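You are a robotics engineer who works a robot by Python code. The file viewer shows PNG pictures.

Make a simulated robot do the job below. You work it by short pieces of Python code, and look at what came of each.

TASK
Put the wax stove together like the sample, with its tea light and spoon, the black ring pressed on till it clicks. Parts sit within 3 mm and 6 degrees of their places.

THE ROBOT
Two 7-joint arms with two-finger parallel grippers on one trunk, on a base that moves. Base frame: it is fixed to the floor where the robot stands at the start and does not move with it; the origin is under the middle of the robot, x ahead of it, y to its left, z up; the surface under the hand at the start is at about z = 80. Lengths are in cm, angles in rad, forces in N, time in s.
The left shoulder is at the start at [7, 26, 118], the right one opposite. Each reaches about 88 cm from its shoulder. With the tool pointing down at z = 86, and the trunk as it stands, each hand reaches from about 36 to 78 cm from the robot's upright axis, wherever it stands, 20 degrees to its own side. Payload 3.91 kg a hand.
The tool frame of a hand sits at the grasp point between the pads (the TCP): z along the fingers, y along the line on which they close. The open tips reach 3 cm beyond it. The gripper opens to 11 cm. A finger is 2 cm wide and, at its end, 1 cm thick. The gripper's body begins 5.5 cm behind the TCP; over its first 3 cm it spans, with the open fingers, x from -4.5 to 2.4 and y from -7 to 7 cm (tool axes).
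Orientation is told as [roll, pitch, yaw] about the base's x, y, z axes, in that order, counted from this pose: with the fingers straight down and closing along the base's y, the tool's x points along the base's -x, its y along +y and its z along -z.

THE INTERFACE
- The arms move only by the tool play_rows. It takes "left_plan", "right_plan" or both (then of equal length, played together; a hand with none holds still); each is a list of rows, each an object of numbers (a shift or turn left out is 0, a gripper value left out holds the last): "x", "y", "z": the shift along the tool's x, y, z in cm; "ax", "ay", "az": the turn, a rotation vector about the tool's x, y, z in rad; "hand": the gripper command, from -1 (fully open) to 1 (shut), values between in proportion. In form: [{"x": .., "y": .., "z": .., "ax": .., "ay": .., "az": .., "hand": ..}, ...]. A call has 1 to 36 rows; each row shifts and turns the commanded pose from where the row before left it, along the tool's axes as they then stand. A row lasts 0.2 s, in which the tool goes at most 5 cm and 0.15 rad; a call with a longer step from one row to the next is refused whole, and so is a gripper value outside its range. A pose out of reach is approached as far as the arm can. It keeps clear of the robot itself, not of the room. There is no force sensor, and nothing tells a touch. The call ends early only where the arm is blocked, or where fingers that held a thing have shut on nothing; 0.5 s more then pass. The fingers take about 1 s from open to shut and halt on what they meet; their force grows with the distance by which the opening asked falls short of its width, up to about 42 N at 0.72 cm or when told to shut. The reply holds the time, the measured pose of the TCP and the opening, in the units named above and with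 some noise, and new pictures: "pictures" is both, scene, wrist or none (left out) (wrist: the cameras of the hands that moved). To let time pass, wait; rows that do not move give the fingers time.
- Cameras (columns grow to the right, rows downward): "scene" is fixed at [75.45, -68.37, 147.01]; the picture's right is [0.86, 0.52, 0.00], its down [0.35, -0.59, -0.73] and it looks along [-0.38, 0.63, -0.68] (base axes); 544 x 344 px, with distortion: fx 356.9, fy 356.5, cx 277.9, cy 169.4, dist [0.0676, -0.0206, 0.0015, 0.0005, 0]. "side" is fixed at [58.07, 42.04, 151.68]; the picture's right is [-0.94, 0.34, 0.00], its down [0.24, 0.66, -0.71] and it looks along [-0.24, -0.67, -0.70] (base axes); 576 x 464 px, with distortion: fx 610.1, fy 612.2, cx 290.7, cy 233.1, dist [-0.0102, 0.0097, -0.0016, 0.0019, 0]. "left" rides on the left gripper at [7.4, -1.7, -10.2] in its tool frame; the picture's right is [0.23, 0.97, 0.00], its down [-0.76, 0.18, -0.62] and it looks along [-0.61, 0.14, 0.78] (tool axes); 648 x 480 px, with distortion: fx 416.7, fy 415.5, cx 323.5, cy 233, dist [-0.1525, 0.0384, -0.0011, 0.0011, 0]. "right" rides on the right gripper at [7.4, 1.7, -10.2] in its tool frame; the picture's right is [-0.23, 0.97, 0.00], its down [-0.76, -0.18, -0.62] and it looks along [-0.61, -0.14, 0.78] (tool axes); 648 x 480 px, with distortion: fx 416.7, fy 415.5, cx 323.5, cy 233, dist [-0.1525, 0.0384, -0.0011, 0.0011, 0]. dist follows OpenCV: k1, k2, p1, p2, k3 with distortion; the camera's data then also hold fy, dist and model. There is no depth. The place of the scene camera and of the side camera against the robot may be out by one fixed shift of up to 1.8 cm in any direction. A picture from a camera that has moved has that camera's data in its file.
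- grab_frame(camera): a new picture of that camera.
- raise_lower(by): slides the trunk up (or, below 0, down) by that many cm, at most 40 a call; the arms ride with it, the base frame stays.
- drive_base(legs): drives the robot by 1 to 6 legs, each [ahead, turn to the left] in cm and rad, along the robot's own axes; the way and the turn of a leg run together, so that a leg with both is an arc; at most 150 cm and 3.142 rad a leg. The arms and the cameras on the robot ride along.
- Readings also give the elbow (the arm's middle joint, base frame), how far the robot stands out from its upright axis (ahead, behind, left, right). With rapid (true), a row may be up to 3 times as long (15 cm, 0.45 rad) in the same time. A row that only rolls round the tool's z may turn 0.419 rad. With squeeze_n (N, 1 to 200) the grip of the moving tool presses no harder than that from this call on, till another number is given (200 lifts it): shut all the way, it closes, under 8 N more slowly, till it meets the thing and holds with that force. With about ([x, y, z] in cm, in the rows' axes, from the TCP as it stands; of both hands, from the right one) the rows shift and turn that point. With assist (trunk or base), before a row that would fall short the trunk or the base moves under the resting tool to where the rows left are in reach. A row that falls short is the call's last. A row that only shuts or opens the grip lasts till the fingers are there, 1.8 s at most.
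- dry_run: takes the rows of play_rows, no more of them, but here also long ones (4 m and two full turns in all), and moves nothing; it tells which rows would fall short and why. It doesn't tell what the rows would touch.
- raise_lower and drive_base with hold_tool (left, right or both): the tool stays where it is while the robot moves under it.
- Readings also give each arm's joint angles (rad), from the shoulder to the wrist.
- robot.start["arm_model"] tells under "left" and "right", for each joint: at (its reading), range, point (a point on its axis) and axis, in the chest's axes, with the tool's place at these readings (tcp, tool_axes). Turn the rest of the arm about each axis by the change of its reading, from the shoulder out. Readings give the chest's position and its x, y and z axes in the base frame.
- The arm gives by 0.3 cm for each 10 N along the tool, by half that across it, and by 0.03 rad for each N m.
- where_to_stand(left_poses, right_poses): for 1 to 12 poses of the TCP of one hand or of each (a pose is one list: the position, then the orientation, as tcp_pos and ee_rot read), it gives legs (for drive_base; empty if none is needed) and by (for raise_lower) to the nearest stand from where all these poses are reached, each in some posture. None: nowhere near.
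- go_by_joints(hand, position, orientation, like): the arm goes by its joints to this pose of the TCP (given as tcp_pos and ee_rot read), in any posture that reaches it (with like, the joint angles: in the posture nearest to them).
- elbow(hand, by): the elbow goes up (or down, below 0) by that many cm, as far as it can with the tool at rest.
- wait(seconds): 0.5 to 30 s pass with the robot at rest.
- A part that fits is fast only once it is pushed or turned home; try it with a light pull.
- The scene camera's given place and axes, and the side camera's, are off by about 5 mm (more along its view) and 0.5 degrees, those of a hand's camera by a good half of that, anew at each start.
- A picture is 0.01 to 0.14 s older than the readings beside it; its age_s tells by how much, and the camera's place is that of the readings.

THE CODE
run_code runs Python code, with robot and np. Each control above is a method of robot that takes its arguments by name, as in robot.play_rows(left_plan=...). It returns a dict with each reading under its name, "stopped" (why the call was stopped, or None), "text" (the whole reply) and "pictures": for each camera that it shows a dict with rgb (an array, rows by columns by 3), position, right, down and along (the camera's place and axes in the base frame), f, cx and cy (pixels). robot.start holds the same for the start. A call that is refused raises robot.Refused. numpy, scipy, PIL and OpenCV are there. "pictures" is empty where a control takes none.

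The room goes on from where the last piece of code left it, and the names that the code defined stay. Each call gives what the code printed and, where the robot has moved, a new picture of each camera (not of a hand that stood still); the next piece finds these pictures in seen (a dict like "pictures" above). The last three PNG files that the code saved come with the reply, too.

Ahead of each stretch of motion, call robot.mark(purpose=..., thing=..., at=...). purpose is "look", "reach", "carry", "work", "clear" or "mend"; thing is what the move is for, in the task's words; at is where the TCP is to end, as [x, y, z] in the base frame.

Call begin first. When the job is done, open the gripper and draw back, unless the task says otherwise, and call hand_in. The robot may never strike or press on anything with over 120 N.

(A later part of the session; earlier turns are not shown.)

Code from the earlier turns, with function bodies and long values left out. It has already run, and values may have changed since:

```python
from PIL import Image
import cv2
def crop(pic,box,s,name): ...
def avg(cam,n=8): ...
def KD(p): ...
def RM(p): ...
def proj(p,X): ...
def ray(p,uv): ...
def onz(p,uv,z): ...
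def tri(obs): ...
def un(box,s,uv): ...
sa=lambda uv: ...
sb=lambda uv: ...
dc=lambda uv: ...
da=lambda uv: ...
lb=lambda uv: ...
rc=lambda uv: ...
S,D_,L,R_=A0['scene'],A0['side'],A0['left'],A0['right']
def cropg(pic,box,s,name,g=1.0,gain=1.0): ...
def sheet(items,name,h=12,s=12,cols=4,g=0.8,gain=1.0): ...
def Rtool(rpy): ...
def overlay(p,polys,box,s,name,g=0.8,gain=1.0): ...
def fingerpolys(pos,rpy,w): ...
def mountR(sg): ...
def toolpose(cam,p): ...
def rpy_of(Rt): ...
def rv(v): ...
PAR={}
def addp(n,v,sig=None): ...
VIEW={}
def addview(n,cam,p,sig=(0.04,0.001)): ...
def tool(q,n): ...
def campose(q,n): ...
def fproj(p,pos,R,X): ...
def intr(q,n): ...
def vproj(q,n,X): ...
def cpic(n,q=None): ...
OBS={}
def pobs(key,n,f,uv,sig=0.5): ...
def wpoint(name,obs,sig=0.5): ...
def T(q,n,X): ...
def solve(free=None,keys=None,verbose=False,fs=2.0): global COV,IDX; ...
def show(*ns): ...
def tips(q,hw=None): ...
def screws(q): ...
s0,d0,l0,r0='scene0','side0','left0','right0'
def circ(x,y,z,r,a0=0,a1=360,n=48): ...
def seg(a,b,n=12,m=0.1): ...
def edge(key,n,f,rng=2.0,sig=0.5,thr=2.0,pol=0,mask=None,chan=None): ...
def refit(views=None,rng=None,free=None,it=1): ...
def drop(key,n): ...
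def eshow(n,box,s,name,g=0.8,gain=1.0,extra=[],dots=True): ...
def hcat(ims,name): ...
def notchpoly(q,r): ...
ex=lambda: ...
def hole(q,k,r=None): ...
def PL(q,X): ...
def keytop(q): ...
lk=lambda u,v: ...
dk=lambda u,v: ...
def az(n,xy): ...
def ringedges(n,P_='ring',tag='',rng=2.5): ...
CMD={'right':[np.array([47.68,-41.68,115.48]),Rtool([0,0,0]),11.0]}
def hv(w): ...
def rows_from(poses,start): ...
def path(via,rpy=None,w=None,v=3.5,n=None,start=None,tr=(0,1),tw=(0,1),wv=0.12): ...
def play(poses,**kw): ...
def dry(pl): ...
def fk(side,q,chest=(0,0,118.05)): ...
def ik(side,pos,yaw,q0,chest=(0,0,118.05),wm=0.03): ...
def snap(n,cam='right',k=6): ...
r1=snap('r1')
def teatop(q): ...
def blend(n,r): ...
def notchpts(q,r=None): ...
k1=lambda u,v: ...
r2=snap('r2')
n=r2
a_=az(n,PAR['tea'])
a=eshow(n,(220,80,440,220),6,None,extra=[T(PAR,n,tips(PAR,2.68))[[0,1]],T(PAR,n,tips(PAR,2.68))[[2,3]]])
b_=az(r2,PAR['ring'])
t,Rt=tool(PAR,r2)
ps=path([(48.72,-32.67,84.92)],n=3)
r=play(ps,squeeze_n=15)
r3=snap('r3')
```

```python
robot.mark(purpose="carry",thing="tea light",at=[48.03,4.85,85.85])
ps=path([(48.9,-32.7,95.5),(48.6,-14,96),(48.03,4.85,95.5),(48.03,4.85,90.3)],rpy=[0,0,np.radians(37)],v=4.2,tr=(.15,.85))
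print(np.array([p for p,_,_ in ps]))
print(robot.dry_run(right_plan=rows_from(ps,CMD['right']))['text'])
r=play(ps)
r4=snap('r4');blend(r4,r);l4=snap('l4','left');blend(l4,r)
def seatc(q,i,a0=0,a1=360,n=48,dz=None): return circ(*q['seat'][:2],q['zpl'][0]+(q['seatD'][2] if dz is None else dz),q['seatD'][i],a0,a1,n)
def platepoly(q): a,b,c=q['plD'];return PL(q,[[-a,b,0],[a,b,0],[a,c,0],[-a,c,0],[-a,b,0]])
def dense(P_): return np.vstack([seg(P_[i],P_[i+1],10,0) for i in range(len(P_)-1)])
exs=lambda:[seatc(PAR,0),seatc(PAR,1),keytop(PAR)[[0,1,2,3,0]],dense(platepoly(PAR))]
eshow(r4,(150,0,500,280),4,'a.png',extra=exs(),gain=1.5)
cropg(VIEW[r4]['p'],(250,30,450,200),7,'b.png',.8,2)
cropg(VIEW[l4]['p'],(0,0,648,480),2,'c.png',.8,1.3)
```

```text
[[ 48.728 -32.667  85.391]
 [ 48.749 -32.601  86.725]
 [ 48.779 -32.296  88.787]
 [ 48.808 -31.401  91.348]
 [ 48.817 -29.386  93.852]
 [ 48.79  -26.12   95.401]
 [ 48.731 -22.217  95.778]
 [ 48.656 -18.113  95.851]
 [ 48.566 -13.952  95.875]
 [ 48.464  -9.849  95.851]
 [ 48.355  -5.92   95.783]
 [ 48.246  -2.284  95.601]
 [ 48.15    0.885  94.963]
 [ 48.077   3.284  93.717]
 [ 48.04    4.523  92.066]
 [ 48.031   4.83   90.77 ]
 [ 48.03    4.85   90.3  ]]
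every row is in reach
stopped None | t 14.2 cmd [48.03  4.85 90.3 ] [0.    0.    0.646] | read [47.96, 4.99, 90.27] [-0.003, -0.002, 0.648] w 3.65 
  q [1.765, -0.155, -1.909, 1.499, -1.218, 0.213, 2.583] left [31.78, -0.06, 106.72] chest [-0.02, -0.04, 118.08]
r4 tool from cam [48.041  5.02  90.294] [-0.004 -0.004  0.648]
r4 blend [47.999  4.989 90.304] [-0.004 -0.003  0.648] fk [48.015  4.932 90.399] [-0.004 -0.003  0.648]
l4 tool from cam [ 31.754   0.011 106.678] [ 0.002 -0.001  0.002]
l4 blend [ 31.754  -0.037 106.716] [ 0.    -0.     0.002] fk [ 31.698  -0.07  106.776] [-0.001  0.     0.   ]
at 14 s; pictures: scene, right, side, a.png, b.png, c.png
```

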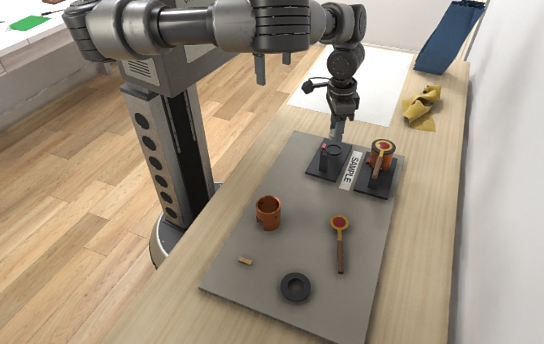

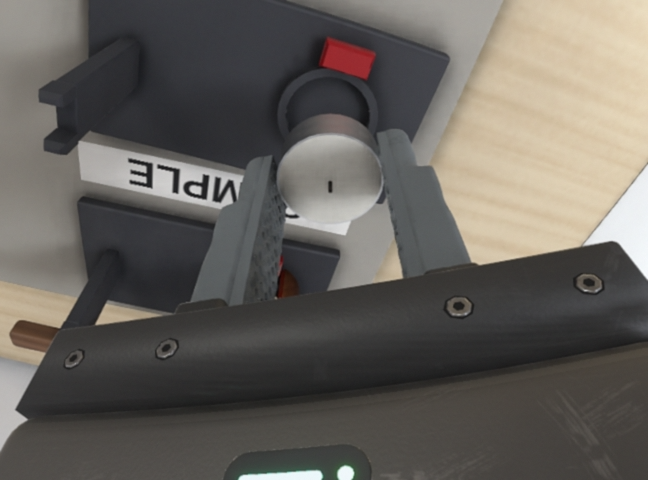

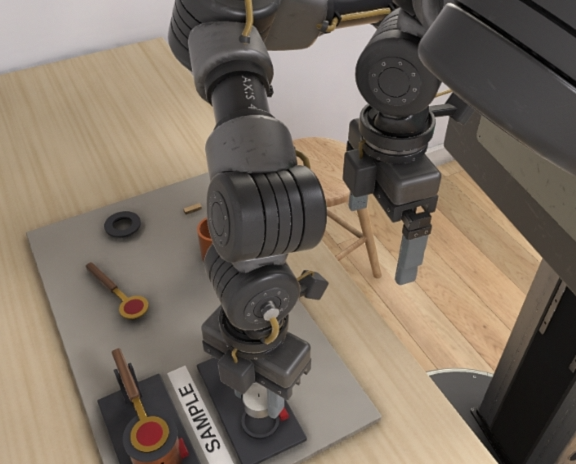

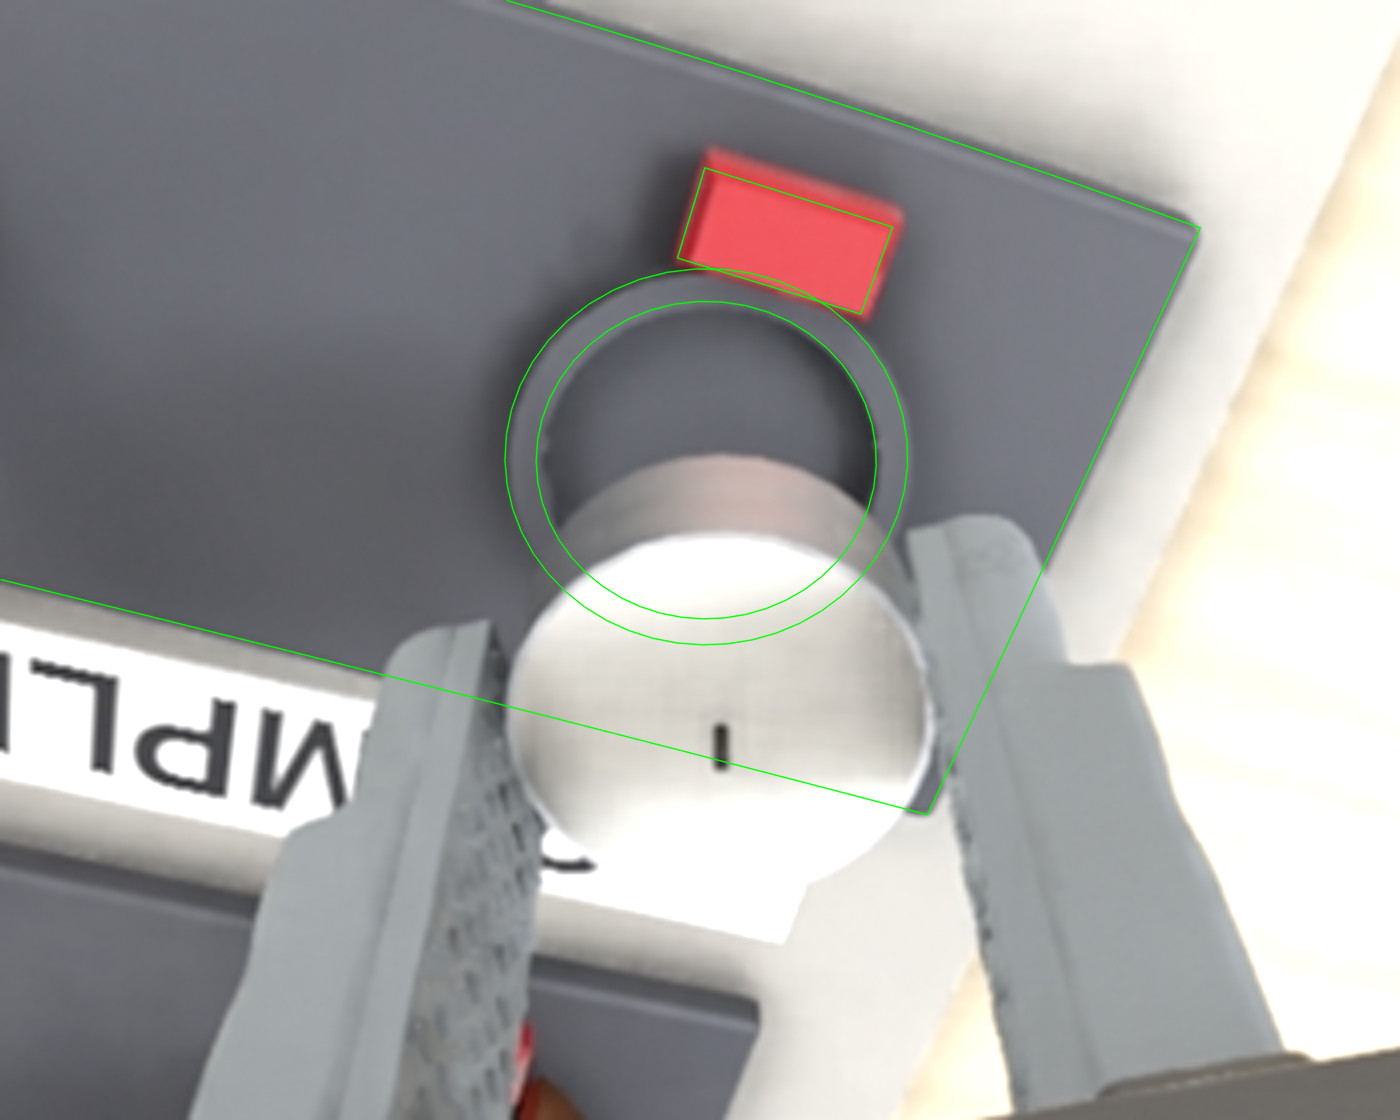

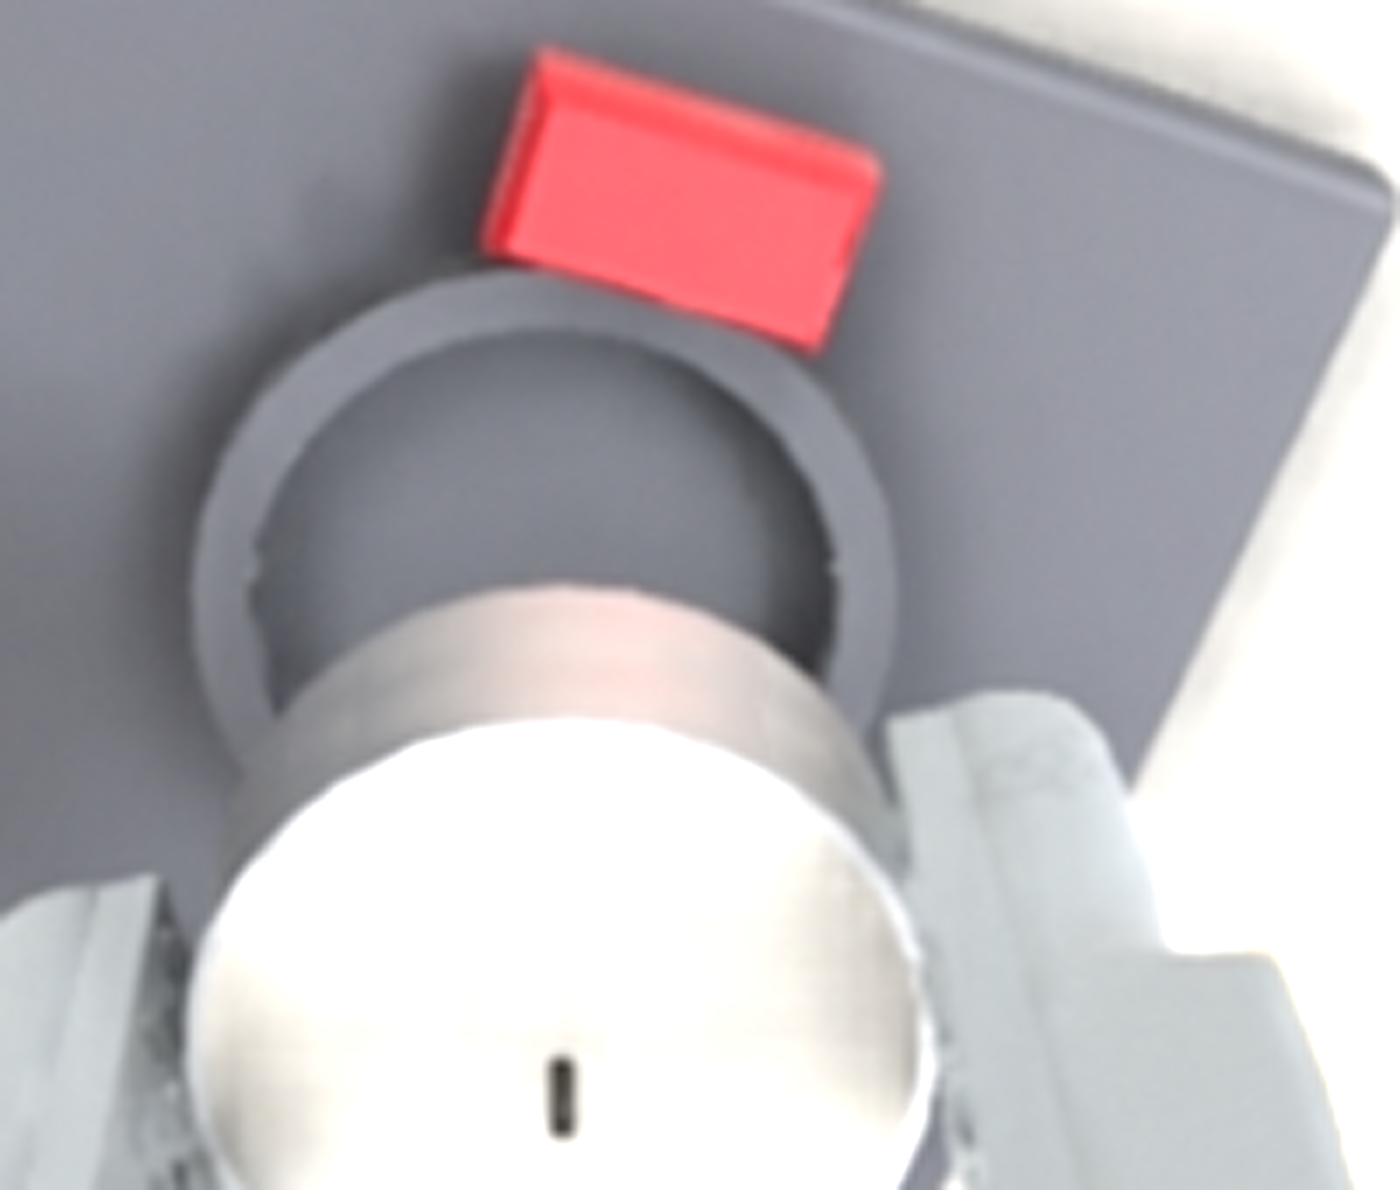

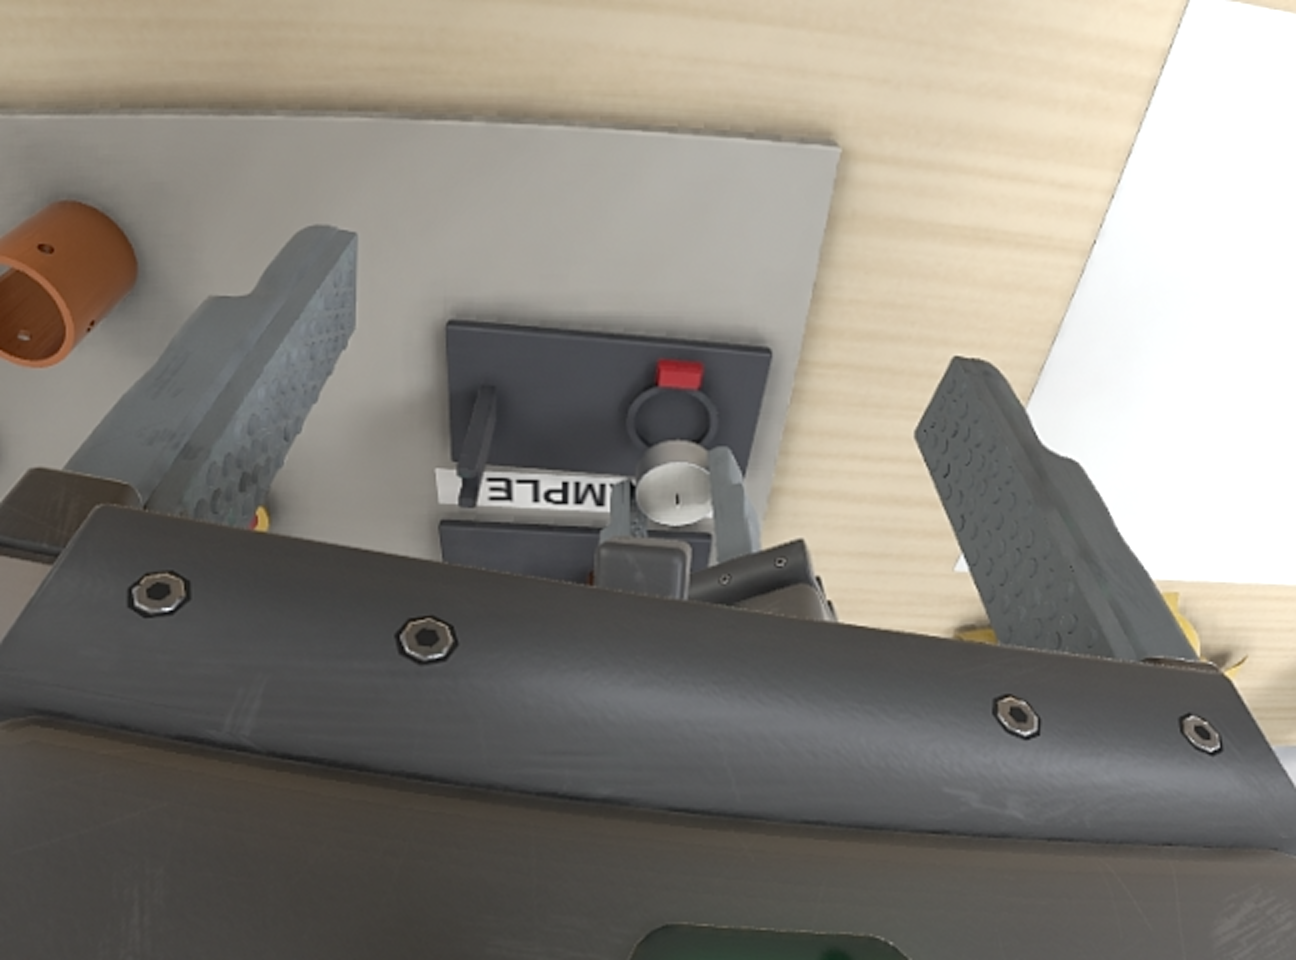

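```python
FL=np.diag([-1.,1,-1])
def Hd(q,n,name,X):
    h=q[name];return T(q,n,np.atleast_2d(X)@(FL@rv(h[3:])).T+h[:3])
def linkleft(n):
    VIEW[n]['tool']=VIEW[l0]['tool'];addp('d_'+n,PAR['d_'+l0].copy(),10)
    OBS[('link',n)]=lambda q:(q['d_'+n]-q['d_'+l0])/np.array([.02]*3+[.0005]*3)
    g=lambda p:cv2.cvtColor(p['rgb'],cv2.COLOR_RGB2GRAY).astype(np.float32)
    for nm in('pc1','pc4','m1'):
        u,v=np.round(vproj(PAR,l0,PAR[nm])[0]).astype(int)
        try:
            cc,W=cv2.findTransformECC(g(L)[v-10:v+10,u-10:u+10],g(VIEW[n]['p'])[v-10:v+10,u-10:u+10],np.eye(2,3,dtype=np.float32),cv2.MOTION_TRANSLATION)
            if cc>.97 and np.abs(W[:,2]).max()<1.5: OBS[('lk',nm,n)]=lambda q,X=PAR[nm].copy(),d=W[:,2].copy():(vproj(q,n,X)[0]-vproj(q,l0,X)[0]-d)/.15
            print(n,nm,round(cc,3),W[:,2])
        except Exception as e: print(nm,'no match')
linkleft(l4)
addp('hT',[0,0,3.8,0,0,0],np.array([.3,.04,.3,.01,.02,1e-3]))
def heldtea(nv,nt,a0=0,a1=360):
    a=az(nv,tool(PAR,nt)[0])-np.degrees(rpy_of(tool(PAR,nt)[1])[2])
    edge('hteatop',nv,lambda q:Hd(q,nt,'hT',circ(0,0,q['teaD'][1],q['teaD'][0],a+a0,a+a1)),2.5,pol=1)
    edge('hteabot',nv,lambda q:Hd(q,nt,'hT',circ(0,0,0,q['teaD'][0],a-55,a+55,16)),2.5,pol=1)
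heldtea(r3,r3);heldtea(r4,r4);heldtea(l4,r4)
OBS['teaonmat']=lambda q:(Hd(q,r3,'hT',circ(0,0,0,1.9,0,270,4))[:,2]-q['zmat'][0])/.02
ringedges(r3,rng=3);drop('ringb',r3)
edge('ringn',r3,lambda q,a=az(r3,PAR['ring']):circ(*q['ring'],q['ringD'][0],a-70,a+50,20),3,pol=1,thr=1)
edge('seato',r4,lambda q:seatc(q,0,222,320,20),3,pol=1,thr=.7);edge('seato2',r4,lambda q:seatc(q,0,90,155,14),3,pol=1,thr=.7)
edge('seati',r4,lambda q:seatc(q,1,100,310,40),3,pol=-1,thr=.7)
k4=lambda u,v:un((250,30),7,(u,v))
addp('keyY',0,.02)
pobs(('key',r4),r4,keytop,[k4(497,256),k4(549,92),k4(868,198),k4(817,355)],1)
def plateedges(n,which,rng=3):
    for i,(t0,t1) in which.items():
        edge('pl%d'%i,n,lambda q,i=i,t0=t0,t1=t1:(lambda P_:seg(P_[i]*(1-t0)+P_[i+1]*t0,P_[i]*(1-t1)+P_[i+1]*t1,12,0))(platepoly(q)),rng,pol=-1,sig=.8)
plateedges(r4,{1:(.05,.5),2:(.5,.95)})
plateedges(l0,{0:(.05,.9),1:(.2,.95),2:(.05,.95)},2)
refit(views=[r3,r4,l4],it=2);refit(rng=2)
show('shift','c_left','c_right','k_right','fin','d_r3','d_r4','d_l4','zmat','zpl','teaD','hT','seat','seatD','keyD','plD')
print('tea bottom world',Hd(PAR,r4,'hT',[0,0,0]))
hcat([eshow(r4,(260,30,400,235),5,None,gain=1.3,extra=[keytop(PAR)[[0,1,2,3,0]]]),eshow(l4,(300,170,375,270),10,None,gain=1.3,extra=exs())],'a.png')
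```

```text
l4 pc1 0.988 [ 0.349 -0.105]
l4 pc4 0.994 [-0.006 -0.091]
l4 m1 0.687 [-0.695 -0.768]
shift [-1.191 -0.97  -0.159] +- [0.282 0.304 0.339]
c_left [ 0.102 -0.26  -0.021  0.004 -0.    -0.005] +- [0.045 0.025 0.09  0.002 0.002 0.001]
c_right [ 0.17  -0.131 -0.269  0.     0.004 -0.   ] +- [0.044 0.02  0.091 0.002 0.002 0.001]
k_right [ 0.001 -0.152 -0.739] +- [0.002 0.635 0.804]
fin [0.958 5.525 3.069 0.014] +- [0.01  0.029 0.083 0.027]
d_r3 [ 0.001  0.032 -0.023  0.    -0.     0.   ] +- [0.026 0.026 0.026 0.001 0.001 0.001]
d_r4 [-0.016 -0.027  0.017 -0.     0.    -0.   ] +- [0.03  0.032 0.032 0.001 0.001 0.001]
d_l4 [-0.015 -0.009 -0.002 -0.     0.    -0.   ] +- [0.037 0.036 0.039 0.001 0.001 0.001]
zmat [81.096] +- [0.095]
zpl [81.983] +- [0.103]
teaD [1.904 1.62 ] +- [0.004 0.012]
hT [-0.101 -0.029  3.827  0.001  0.003  0.   ] +- [0.038 0.013 0.092 0.003 0.003 0.001]
seat [48.074  4.904  0.121] +- [0.042 0.04  0.002]
seatD [2.331 1.948 0.57 ] +- [0.006 0.006 0.031]
keyD [2.304 3.312 1.024 0.863] +- [0.028 0.027 0.016 0.058]
plD [  4.191 -11.434   4.447] +- [0.02  0.026 0.017]
tea bottom world [[48.098  4.995 86.495]]
at 14 s; pictures: a.png
```

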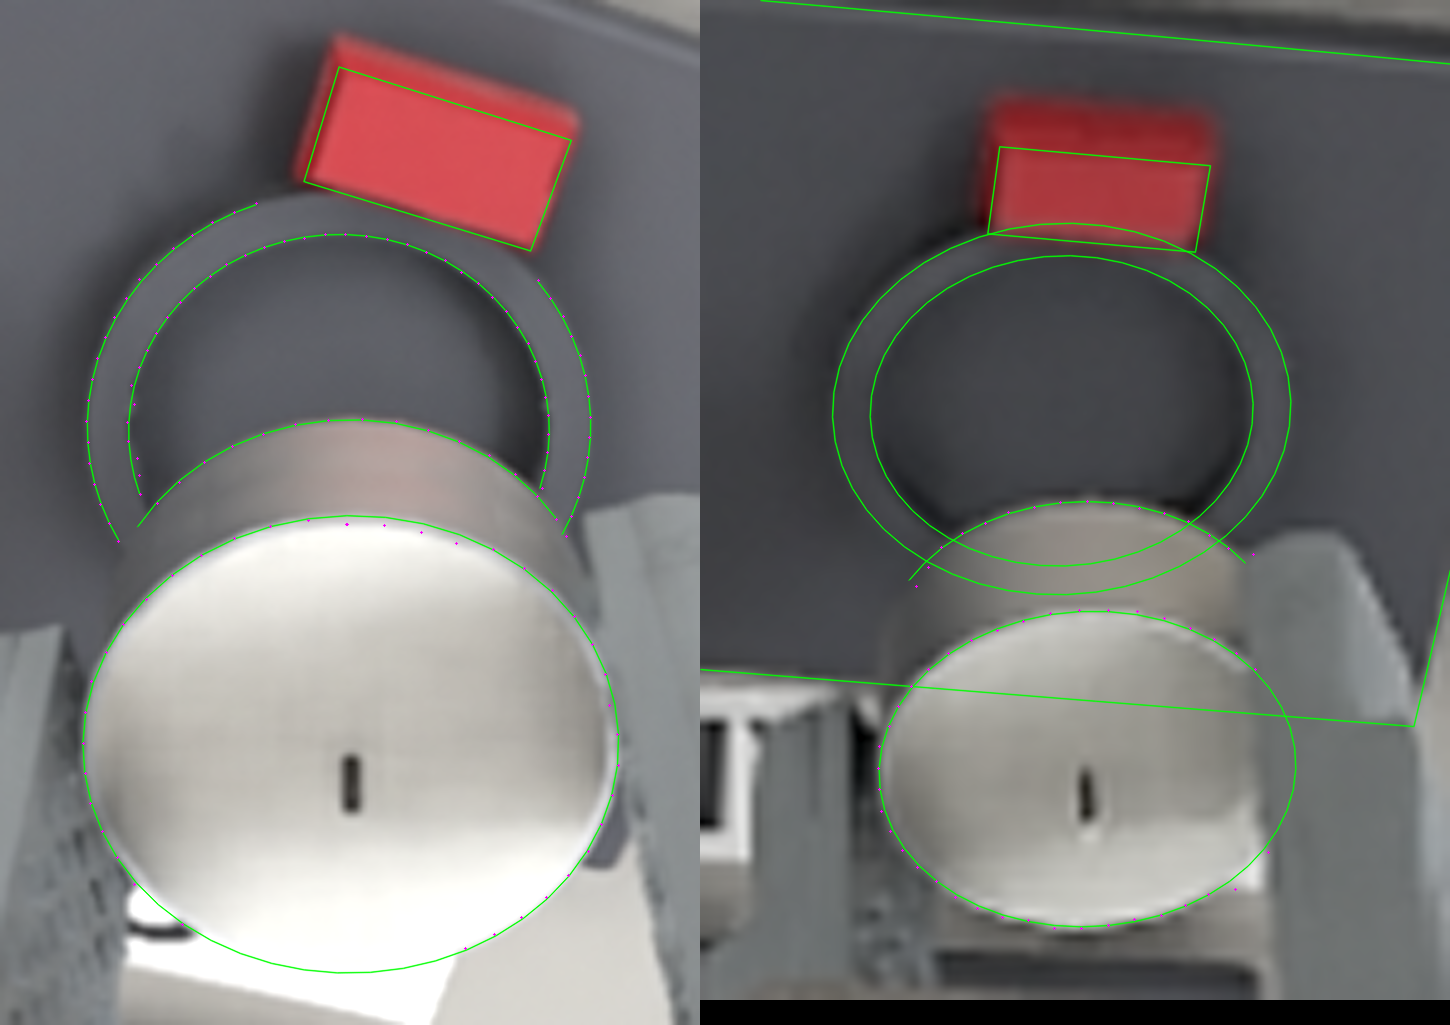

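```python
r=play(path([(48.0,4.79,86.62)],n=5))
r5=snap('r5');blend(r5,r);l5=snap('l5','left');linkleft(l5)
heldtea(r5,r5);heldtea(l5,r5)
def keyedges(n,rng=3):
    def e(q,i):
        K=keytop(q);return seg(K[i],K[(i+1)%4],8,.15)
    edge('key3',n,lambda q:e(q,3),rng,chan=[1,-.5,-.5]);edge('key2',n,lambda q:e(q,2),rng,chan=[1,-.5,-.5])
edge('seato',r5,lambda q:seatc(q,0,222,280,16),3,pol=1,thr=.7);edge('seato2',r5,lambda q:seatc(q,0,135,155,6),3,pol=1,thr=.7)
edge('seati',r5,lambda q:seatc(q,1,160,250,20),2,pol=-1,thr=.7)
plateedges(r5,{1:(.05,.35),2:(.6,.95)})
edge('seato',l5,lambda q:seatc(q,0,222,290,16),2,pol=1,thr=.7)
refit(views=[r5,l5],it=2)
show('d_r5','zmat','zpl','teaD','hT','seat','seatD')
print('tea bottom world',Hd(PAR,r5,'hT',[0,0,0]))
hcat([eshow(r5,(260,55,400,235),5,None,gain=1.3,extra=[keytop(PAR)[[0,1,2,3,0]]]),eshow(l5,(300,170,375,260),10,None,gain=1.3)],'a.png')
hcat([cropg(VIEW[r5]['p'],(260,55,400,235),5,None,.8,1.6),cropg(VIEW[l5]['p'],(300,170,375,260),10,None,.8,1.6)],'b.png')
d5=snap('d5','side');s5=snap('s5','scene')
ee=[Hd(PAR,r5,'hT',circ(0,0,0,1.9)),seatc(PAR,0)]
hcat([eshow(d5,(230,385,300,450),10,None,gain=1.5,extra=ee),cropg(VIEW[d5]['p'],(230,385,300,450),10,None,.8,1.5)],'c.png')
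```

```text
stopped None | t 15.5 cmd [48.    4.79 86.62] [0.    0.    0.646] | read [47.97, 4.79, 86.59] [-0.003, -0.002, 0.648] w 3.65 
  q [1.693, -0.162, -1.948, 1.47, -1.189, 0.155, 2.562] left [31.78, -0.05, 106.71] chest [-0.01, -0.04, 118.08]
r5 tool from cam [48.139  4.912 86.683] [-0.004 -0.003  0.649]
r5 blend [48.038  4.824 86.638] [-0.004 -0.003  0.648] fk [48.013  4.746 86.668] [-0.004 -0.002  0.649]
l5 tool from cam [ 31.753   0.02  106.677] [ 0.002 -0.001  0.002]
l5 pc1 0.99 [ 0.275 -0.145]
l5 pc4 0.999 [-0.121 -0.042]
l5 m1 0.722 [-0.621 -0.675]
d_r5 [-0.028  0.006 -0.005 -0.    -0.     0.   ] +- [0.025 0.026 0.029 0.001 0.001 0.001]
zmat [81.107] +- [0.094]
zpl [81.981] +- [0.099]
teaD [1.904 1.62 ] +- [0.004 0.011]
hT [-0.09  -0.027  3.814  0.002  0.002  0.   ] +- [0.038 0.012 0.092 0.003 0.003 0.001]
seat [48.093  4.897  0.12 ] +- [0.039 0.033 0.002]
seatD [2.335 1.947 0.574] +- [0.006 0.005 0.03 ]
tea bottom world [[48.114  4.857 82.82 ]]
at 15 s; pictures: scene, right, side, a.png, b.png, c.png
```

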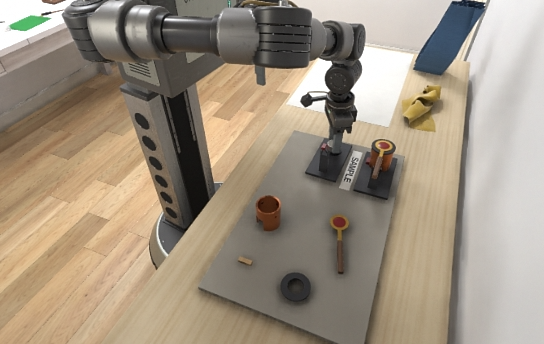

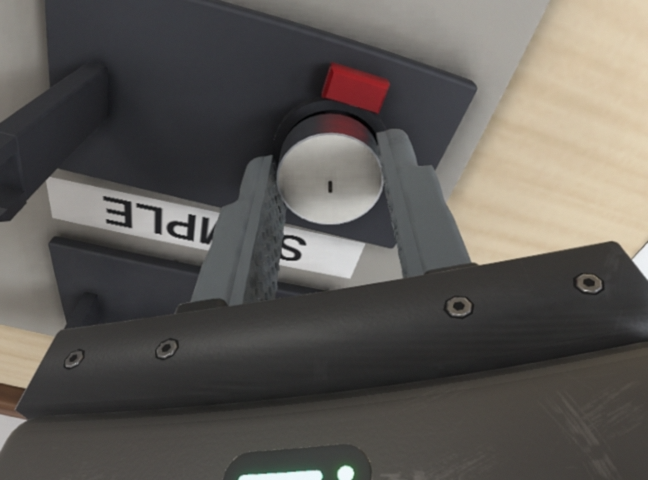

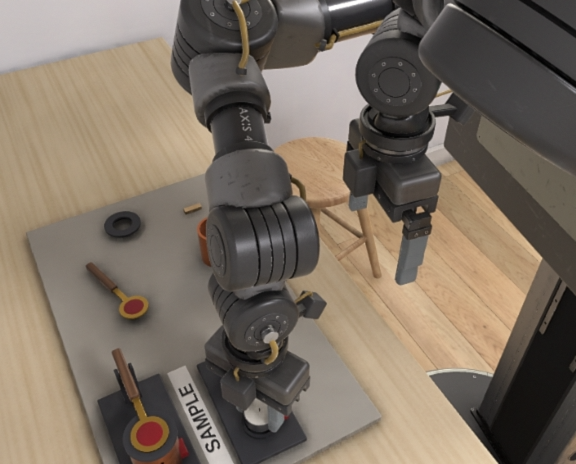

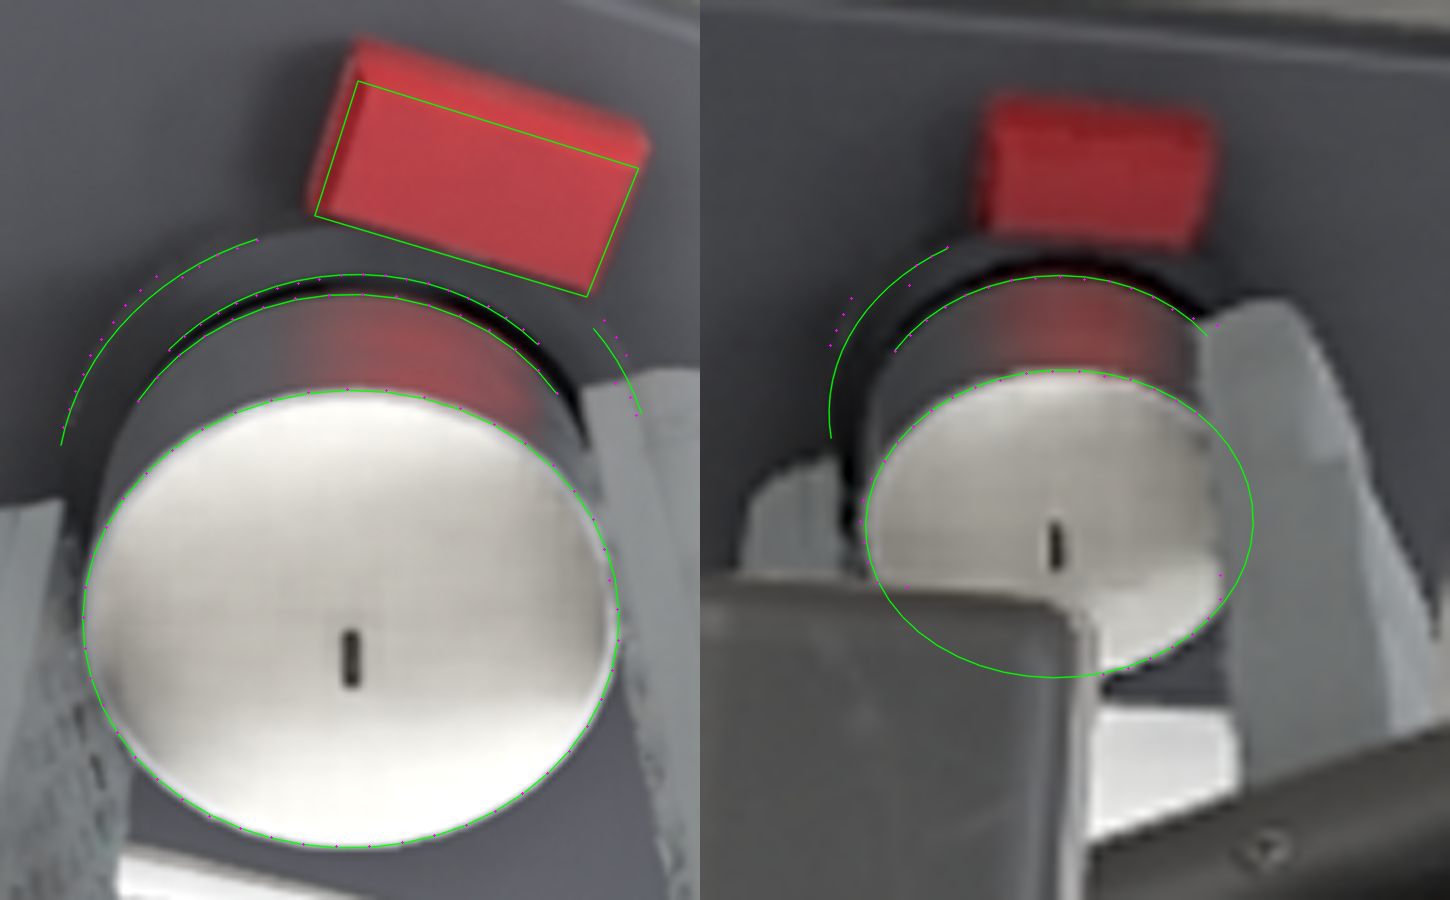

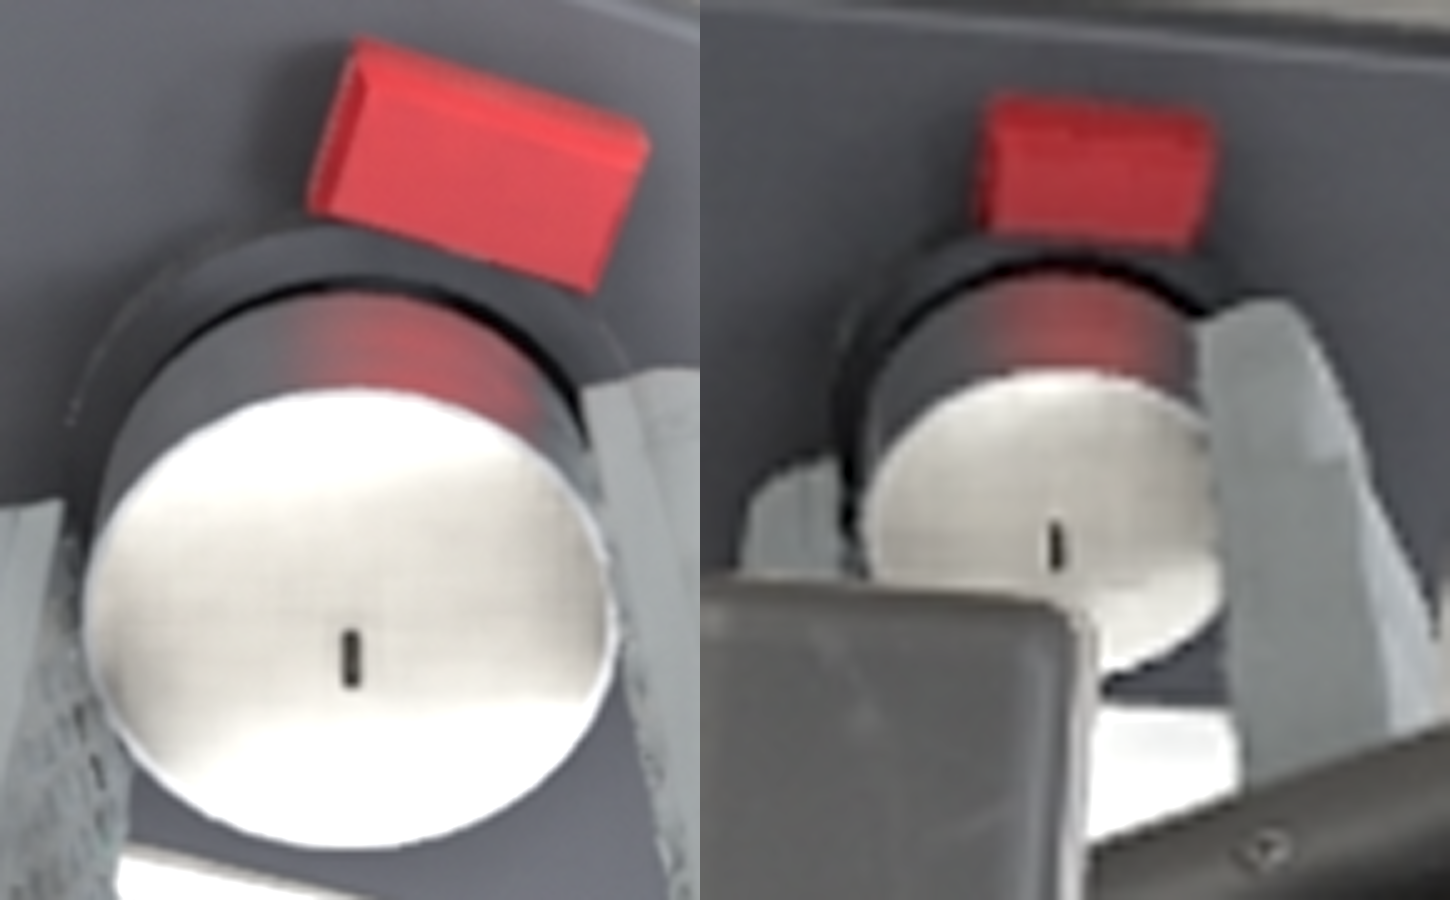

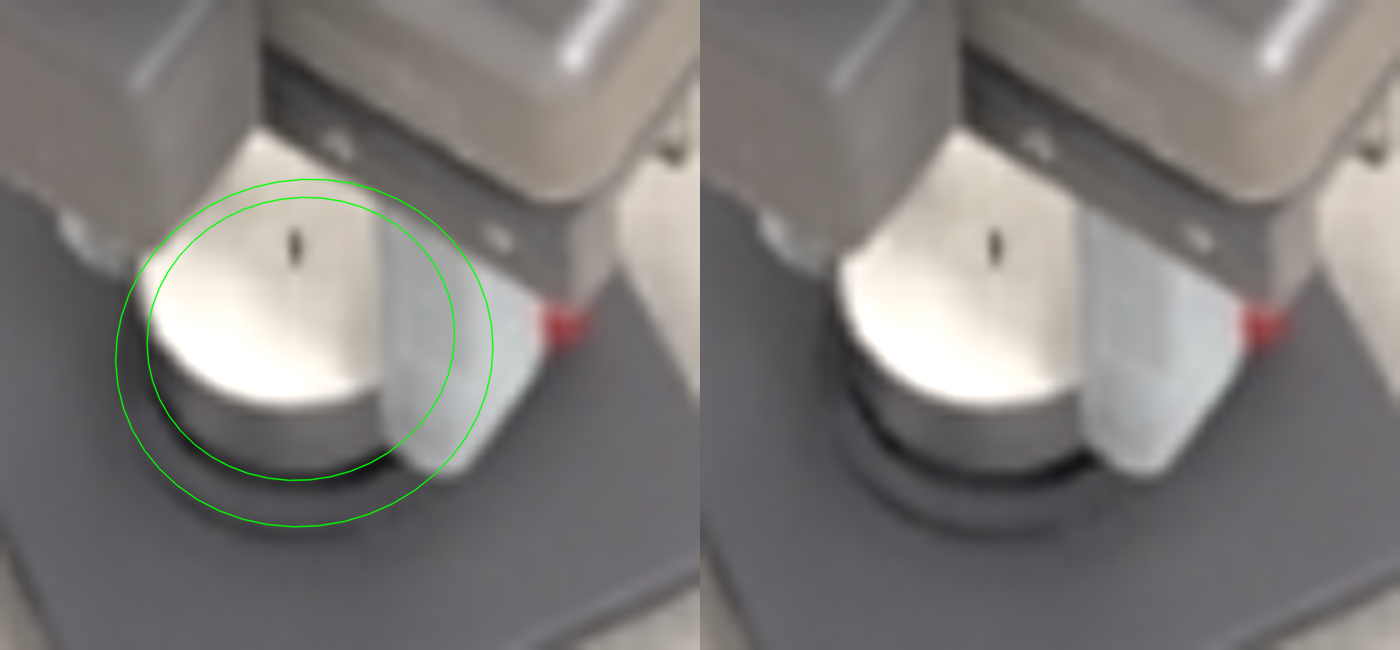

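```python
drop('seato',r5);drop('seato2',r5);drop('seato',l5)
edge('hteatop',d5,lambda q:Hd(q,r5,'hT',circ(0,0,q['teaD'][1],q['teaD'][0],-55,60,20)),2,pol=1)
edge('hteabot',d5,lambda q:Hd(q,r5,'hT',circ(0,0,0,q['teaD'][0],0,60,10)),2,pol=1)
refit(views=[r5,l5,d5],it=2)
show('d_r5','zpl','hT','seat','seatD')
print('tea bottom world',Hd(PAR,r5,'hT',[0,0,0]))
eshow(d5,(230,385,300,450),10,'a.png',gain=1.2);
```

```text
d_r5 [-0.042 -0.015  0.028  0.     0.    -0.   ] +- [0.025 0.026 0.028 0.001 0.001 0.001]
zpl [81.927] +- [0.099]
hT [-0.085 -0.026  3.809  0.001  0.002  0.   ] +- [0.037 0.012 0.092 0.003 0.003 0.001]
seat [48.118  4.923  0.121] +- [0.039 0.033 0.002]
seatD [2.339 1.955 0.556] +- [0.005 0.005 0.029]
tea bottom world [[48.095  4.835 82.857]]
at 15 s; pictures: a.png
```

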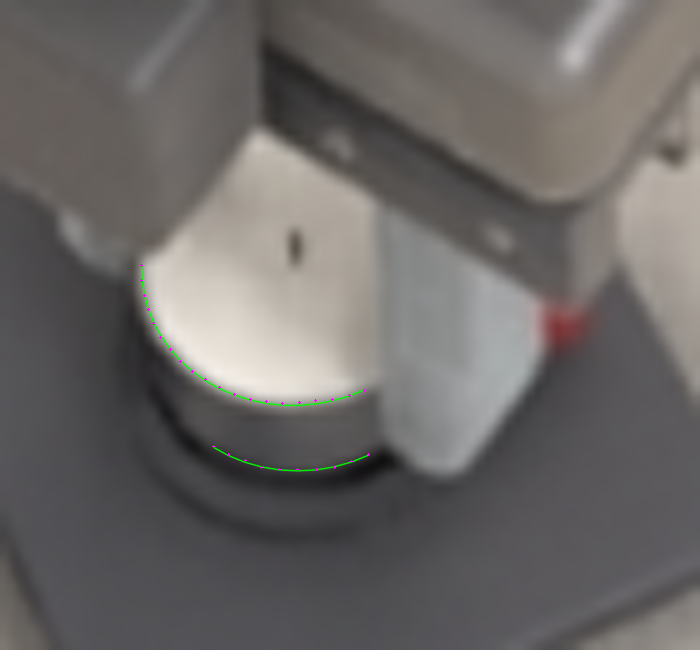

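```python
R_c=CMD['right'][1]
r=play([(np.array(p),R_c,None) for p in[(48.015,4.865,86.47),(48.015,4.865,86.3),(48.015,4.865,86.15),(48.015,4.865,86.02)]])
r6=snap('r6');blend(r6,r);l6=snap('l6','left');linkleft(l6);d6=snap('d6','side')
heldtea(r6,r6);heldtea(l6,r6)
plateedges(r6,{1:(.05,.35),2:(.6,.95)});keyedges(r4);keyedges(r5);keyedges(r6)
edge('hteatop',d6,lambda q:Hd(q,r6,'hT',circ(0,0,q['teaD'][1],q['teaD'][0],-55,60,20)),2,pol=1)
refit(views=[r6,l6,d6],it=2)
show('d_r6','zpl','hT','seat','seatD')
print('tea bottom world',Hd(PAR,r6,'hT',[0,0,0]))
hcat([eshow(r6,(260,55,400,235),5,None,gain=1.3,extra=[keytop(PAR)[[0,1,2,3,0]]]),eshow(l6,(300,170,375,260),10,None,gain=1.3)],'a.png')
hcat([cropg(VIEW[r6]['p'],(260,55,400,235),4,None,.8,1.6),cropg(VIEW[l6]['p'],(305,170,370,245),8,None,.8,1.6),cropg(VIEW[d6]['p'],(235,385,295,450),8,None,.8,1.5)],'b.png')
```

```text
stopped None | t 16.6 cmd [48.015  4.865 86.02 ] [0.    0.    0.646] | read [47.95, 4.88, 86.09] [-0.004, -0.002, 0.646] w 3.65 
  q [1.681, -0.168, -1.955, 1.459, -1.183, 0.148, 2.559] left [31.78, -0.05, 106.71] chest [-0.02, -0.04, 118.08]
r6 tool from cam [48.137  5.071 86.021] [-0.004 -0.005  0.649]
r6 blend [48.024  4.952 86.057] [-0.004 -0.003  0.647] fk [47.992  4.908 86.048] [-0.004 -0.003  0.648]
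l6 tool from cam [ 31.752   0.02  106.677] [ 0.002 -0.001  0.002]
l6 pc1 0.999 [ 0.095 -0.025]
l6 pc4 0.999 [-0.108 -0.023]
l6 m1 0.84 [-0.216 -0.393]
d_r6 [-0.014 -0.003 -0.025  0.     0.    -0.   ] +- [0.022 0.022 0.025 0.001 0.001 0.001]
zpl [81.948] +- [0.097]
hT [-0.082 -0.027  3.793  0.     0.     0.   ] +- [0.037 0.012 0.091 0.003 0.003 0.001]
seat [48.12   4.923  0.12 ] +- [0.037 0.03  0.002]
seatD [2.339 1.954 0.553] +- [0.005 0.005 0.029]
tea bottom world [[48.11   4.973 82.241]]
at 17 s; pictures: scene, right, side, a.png, b.png
```

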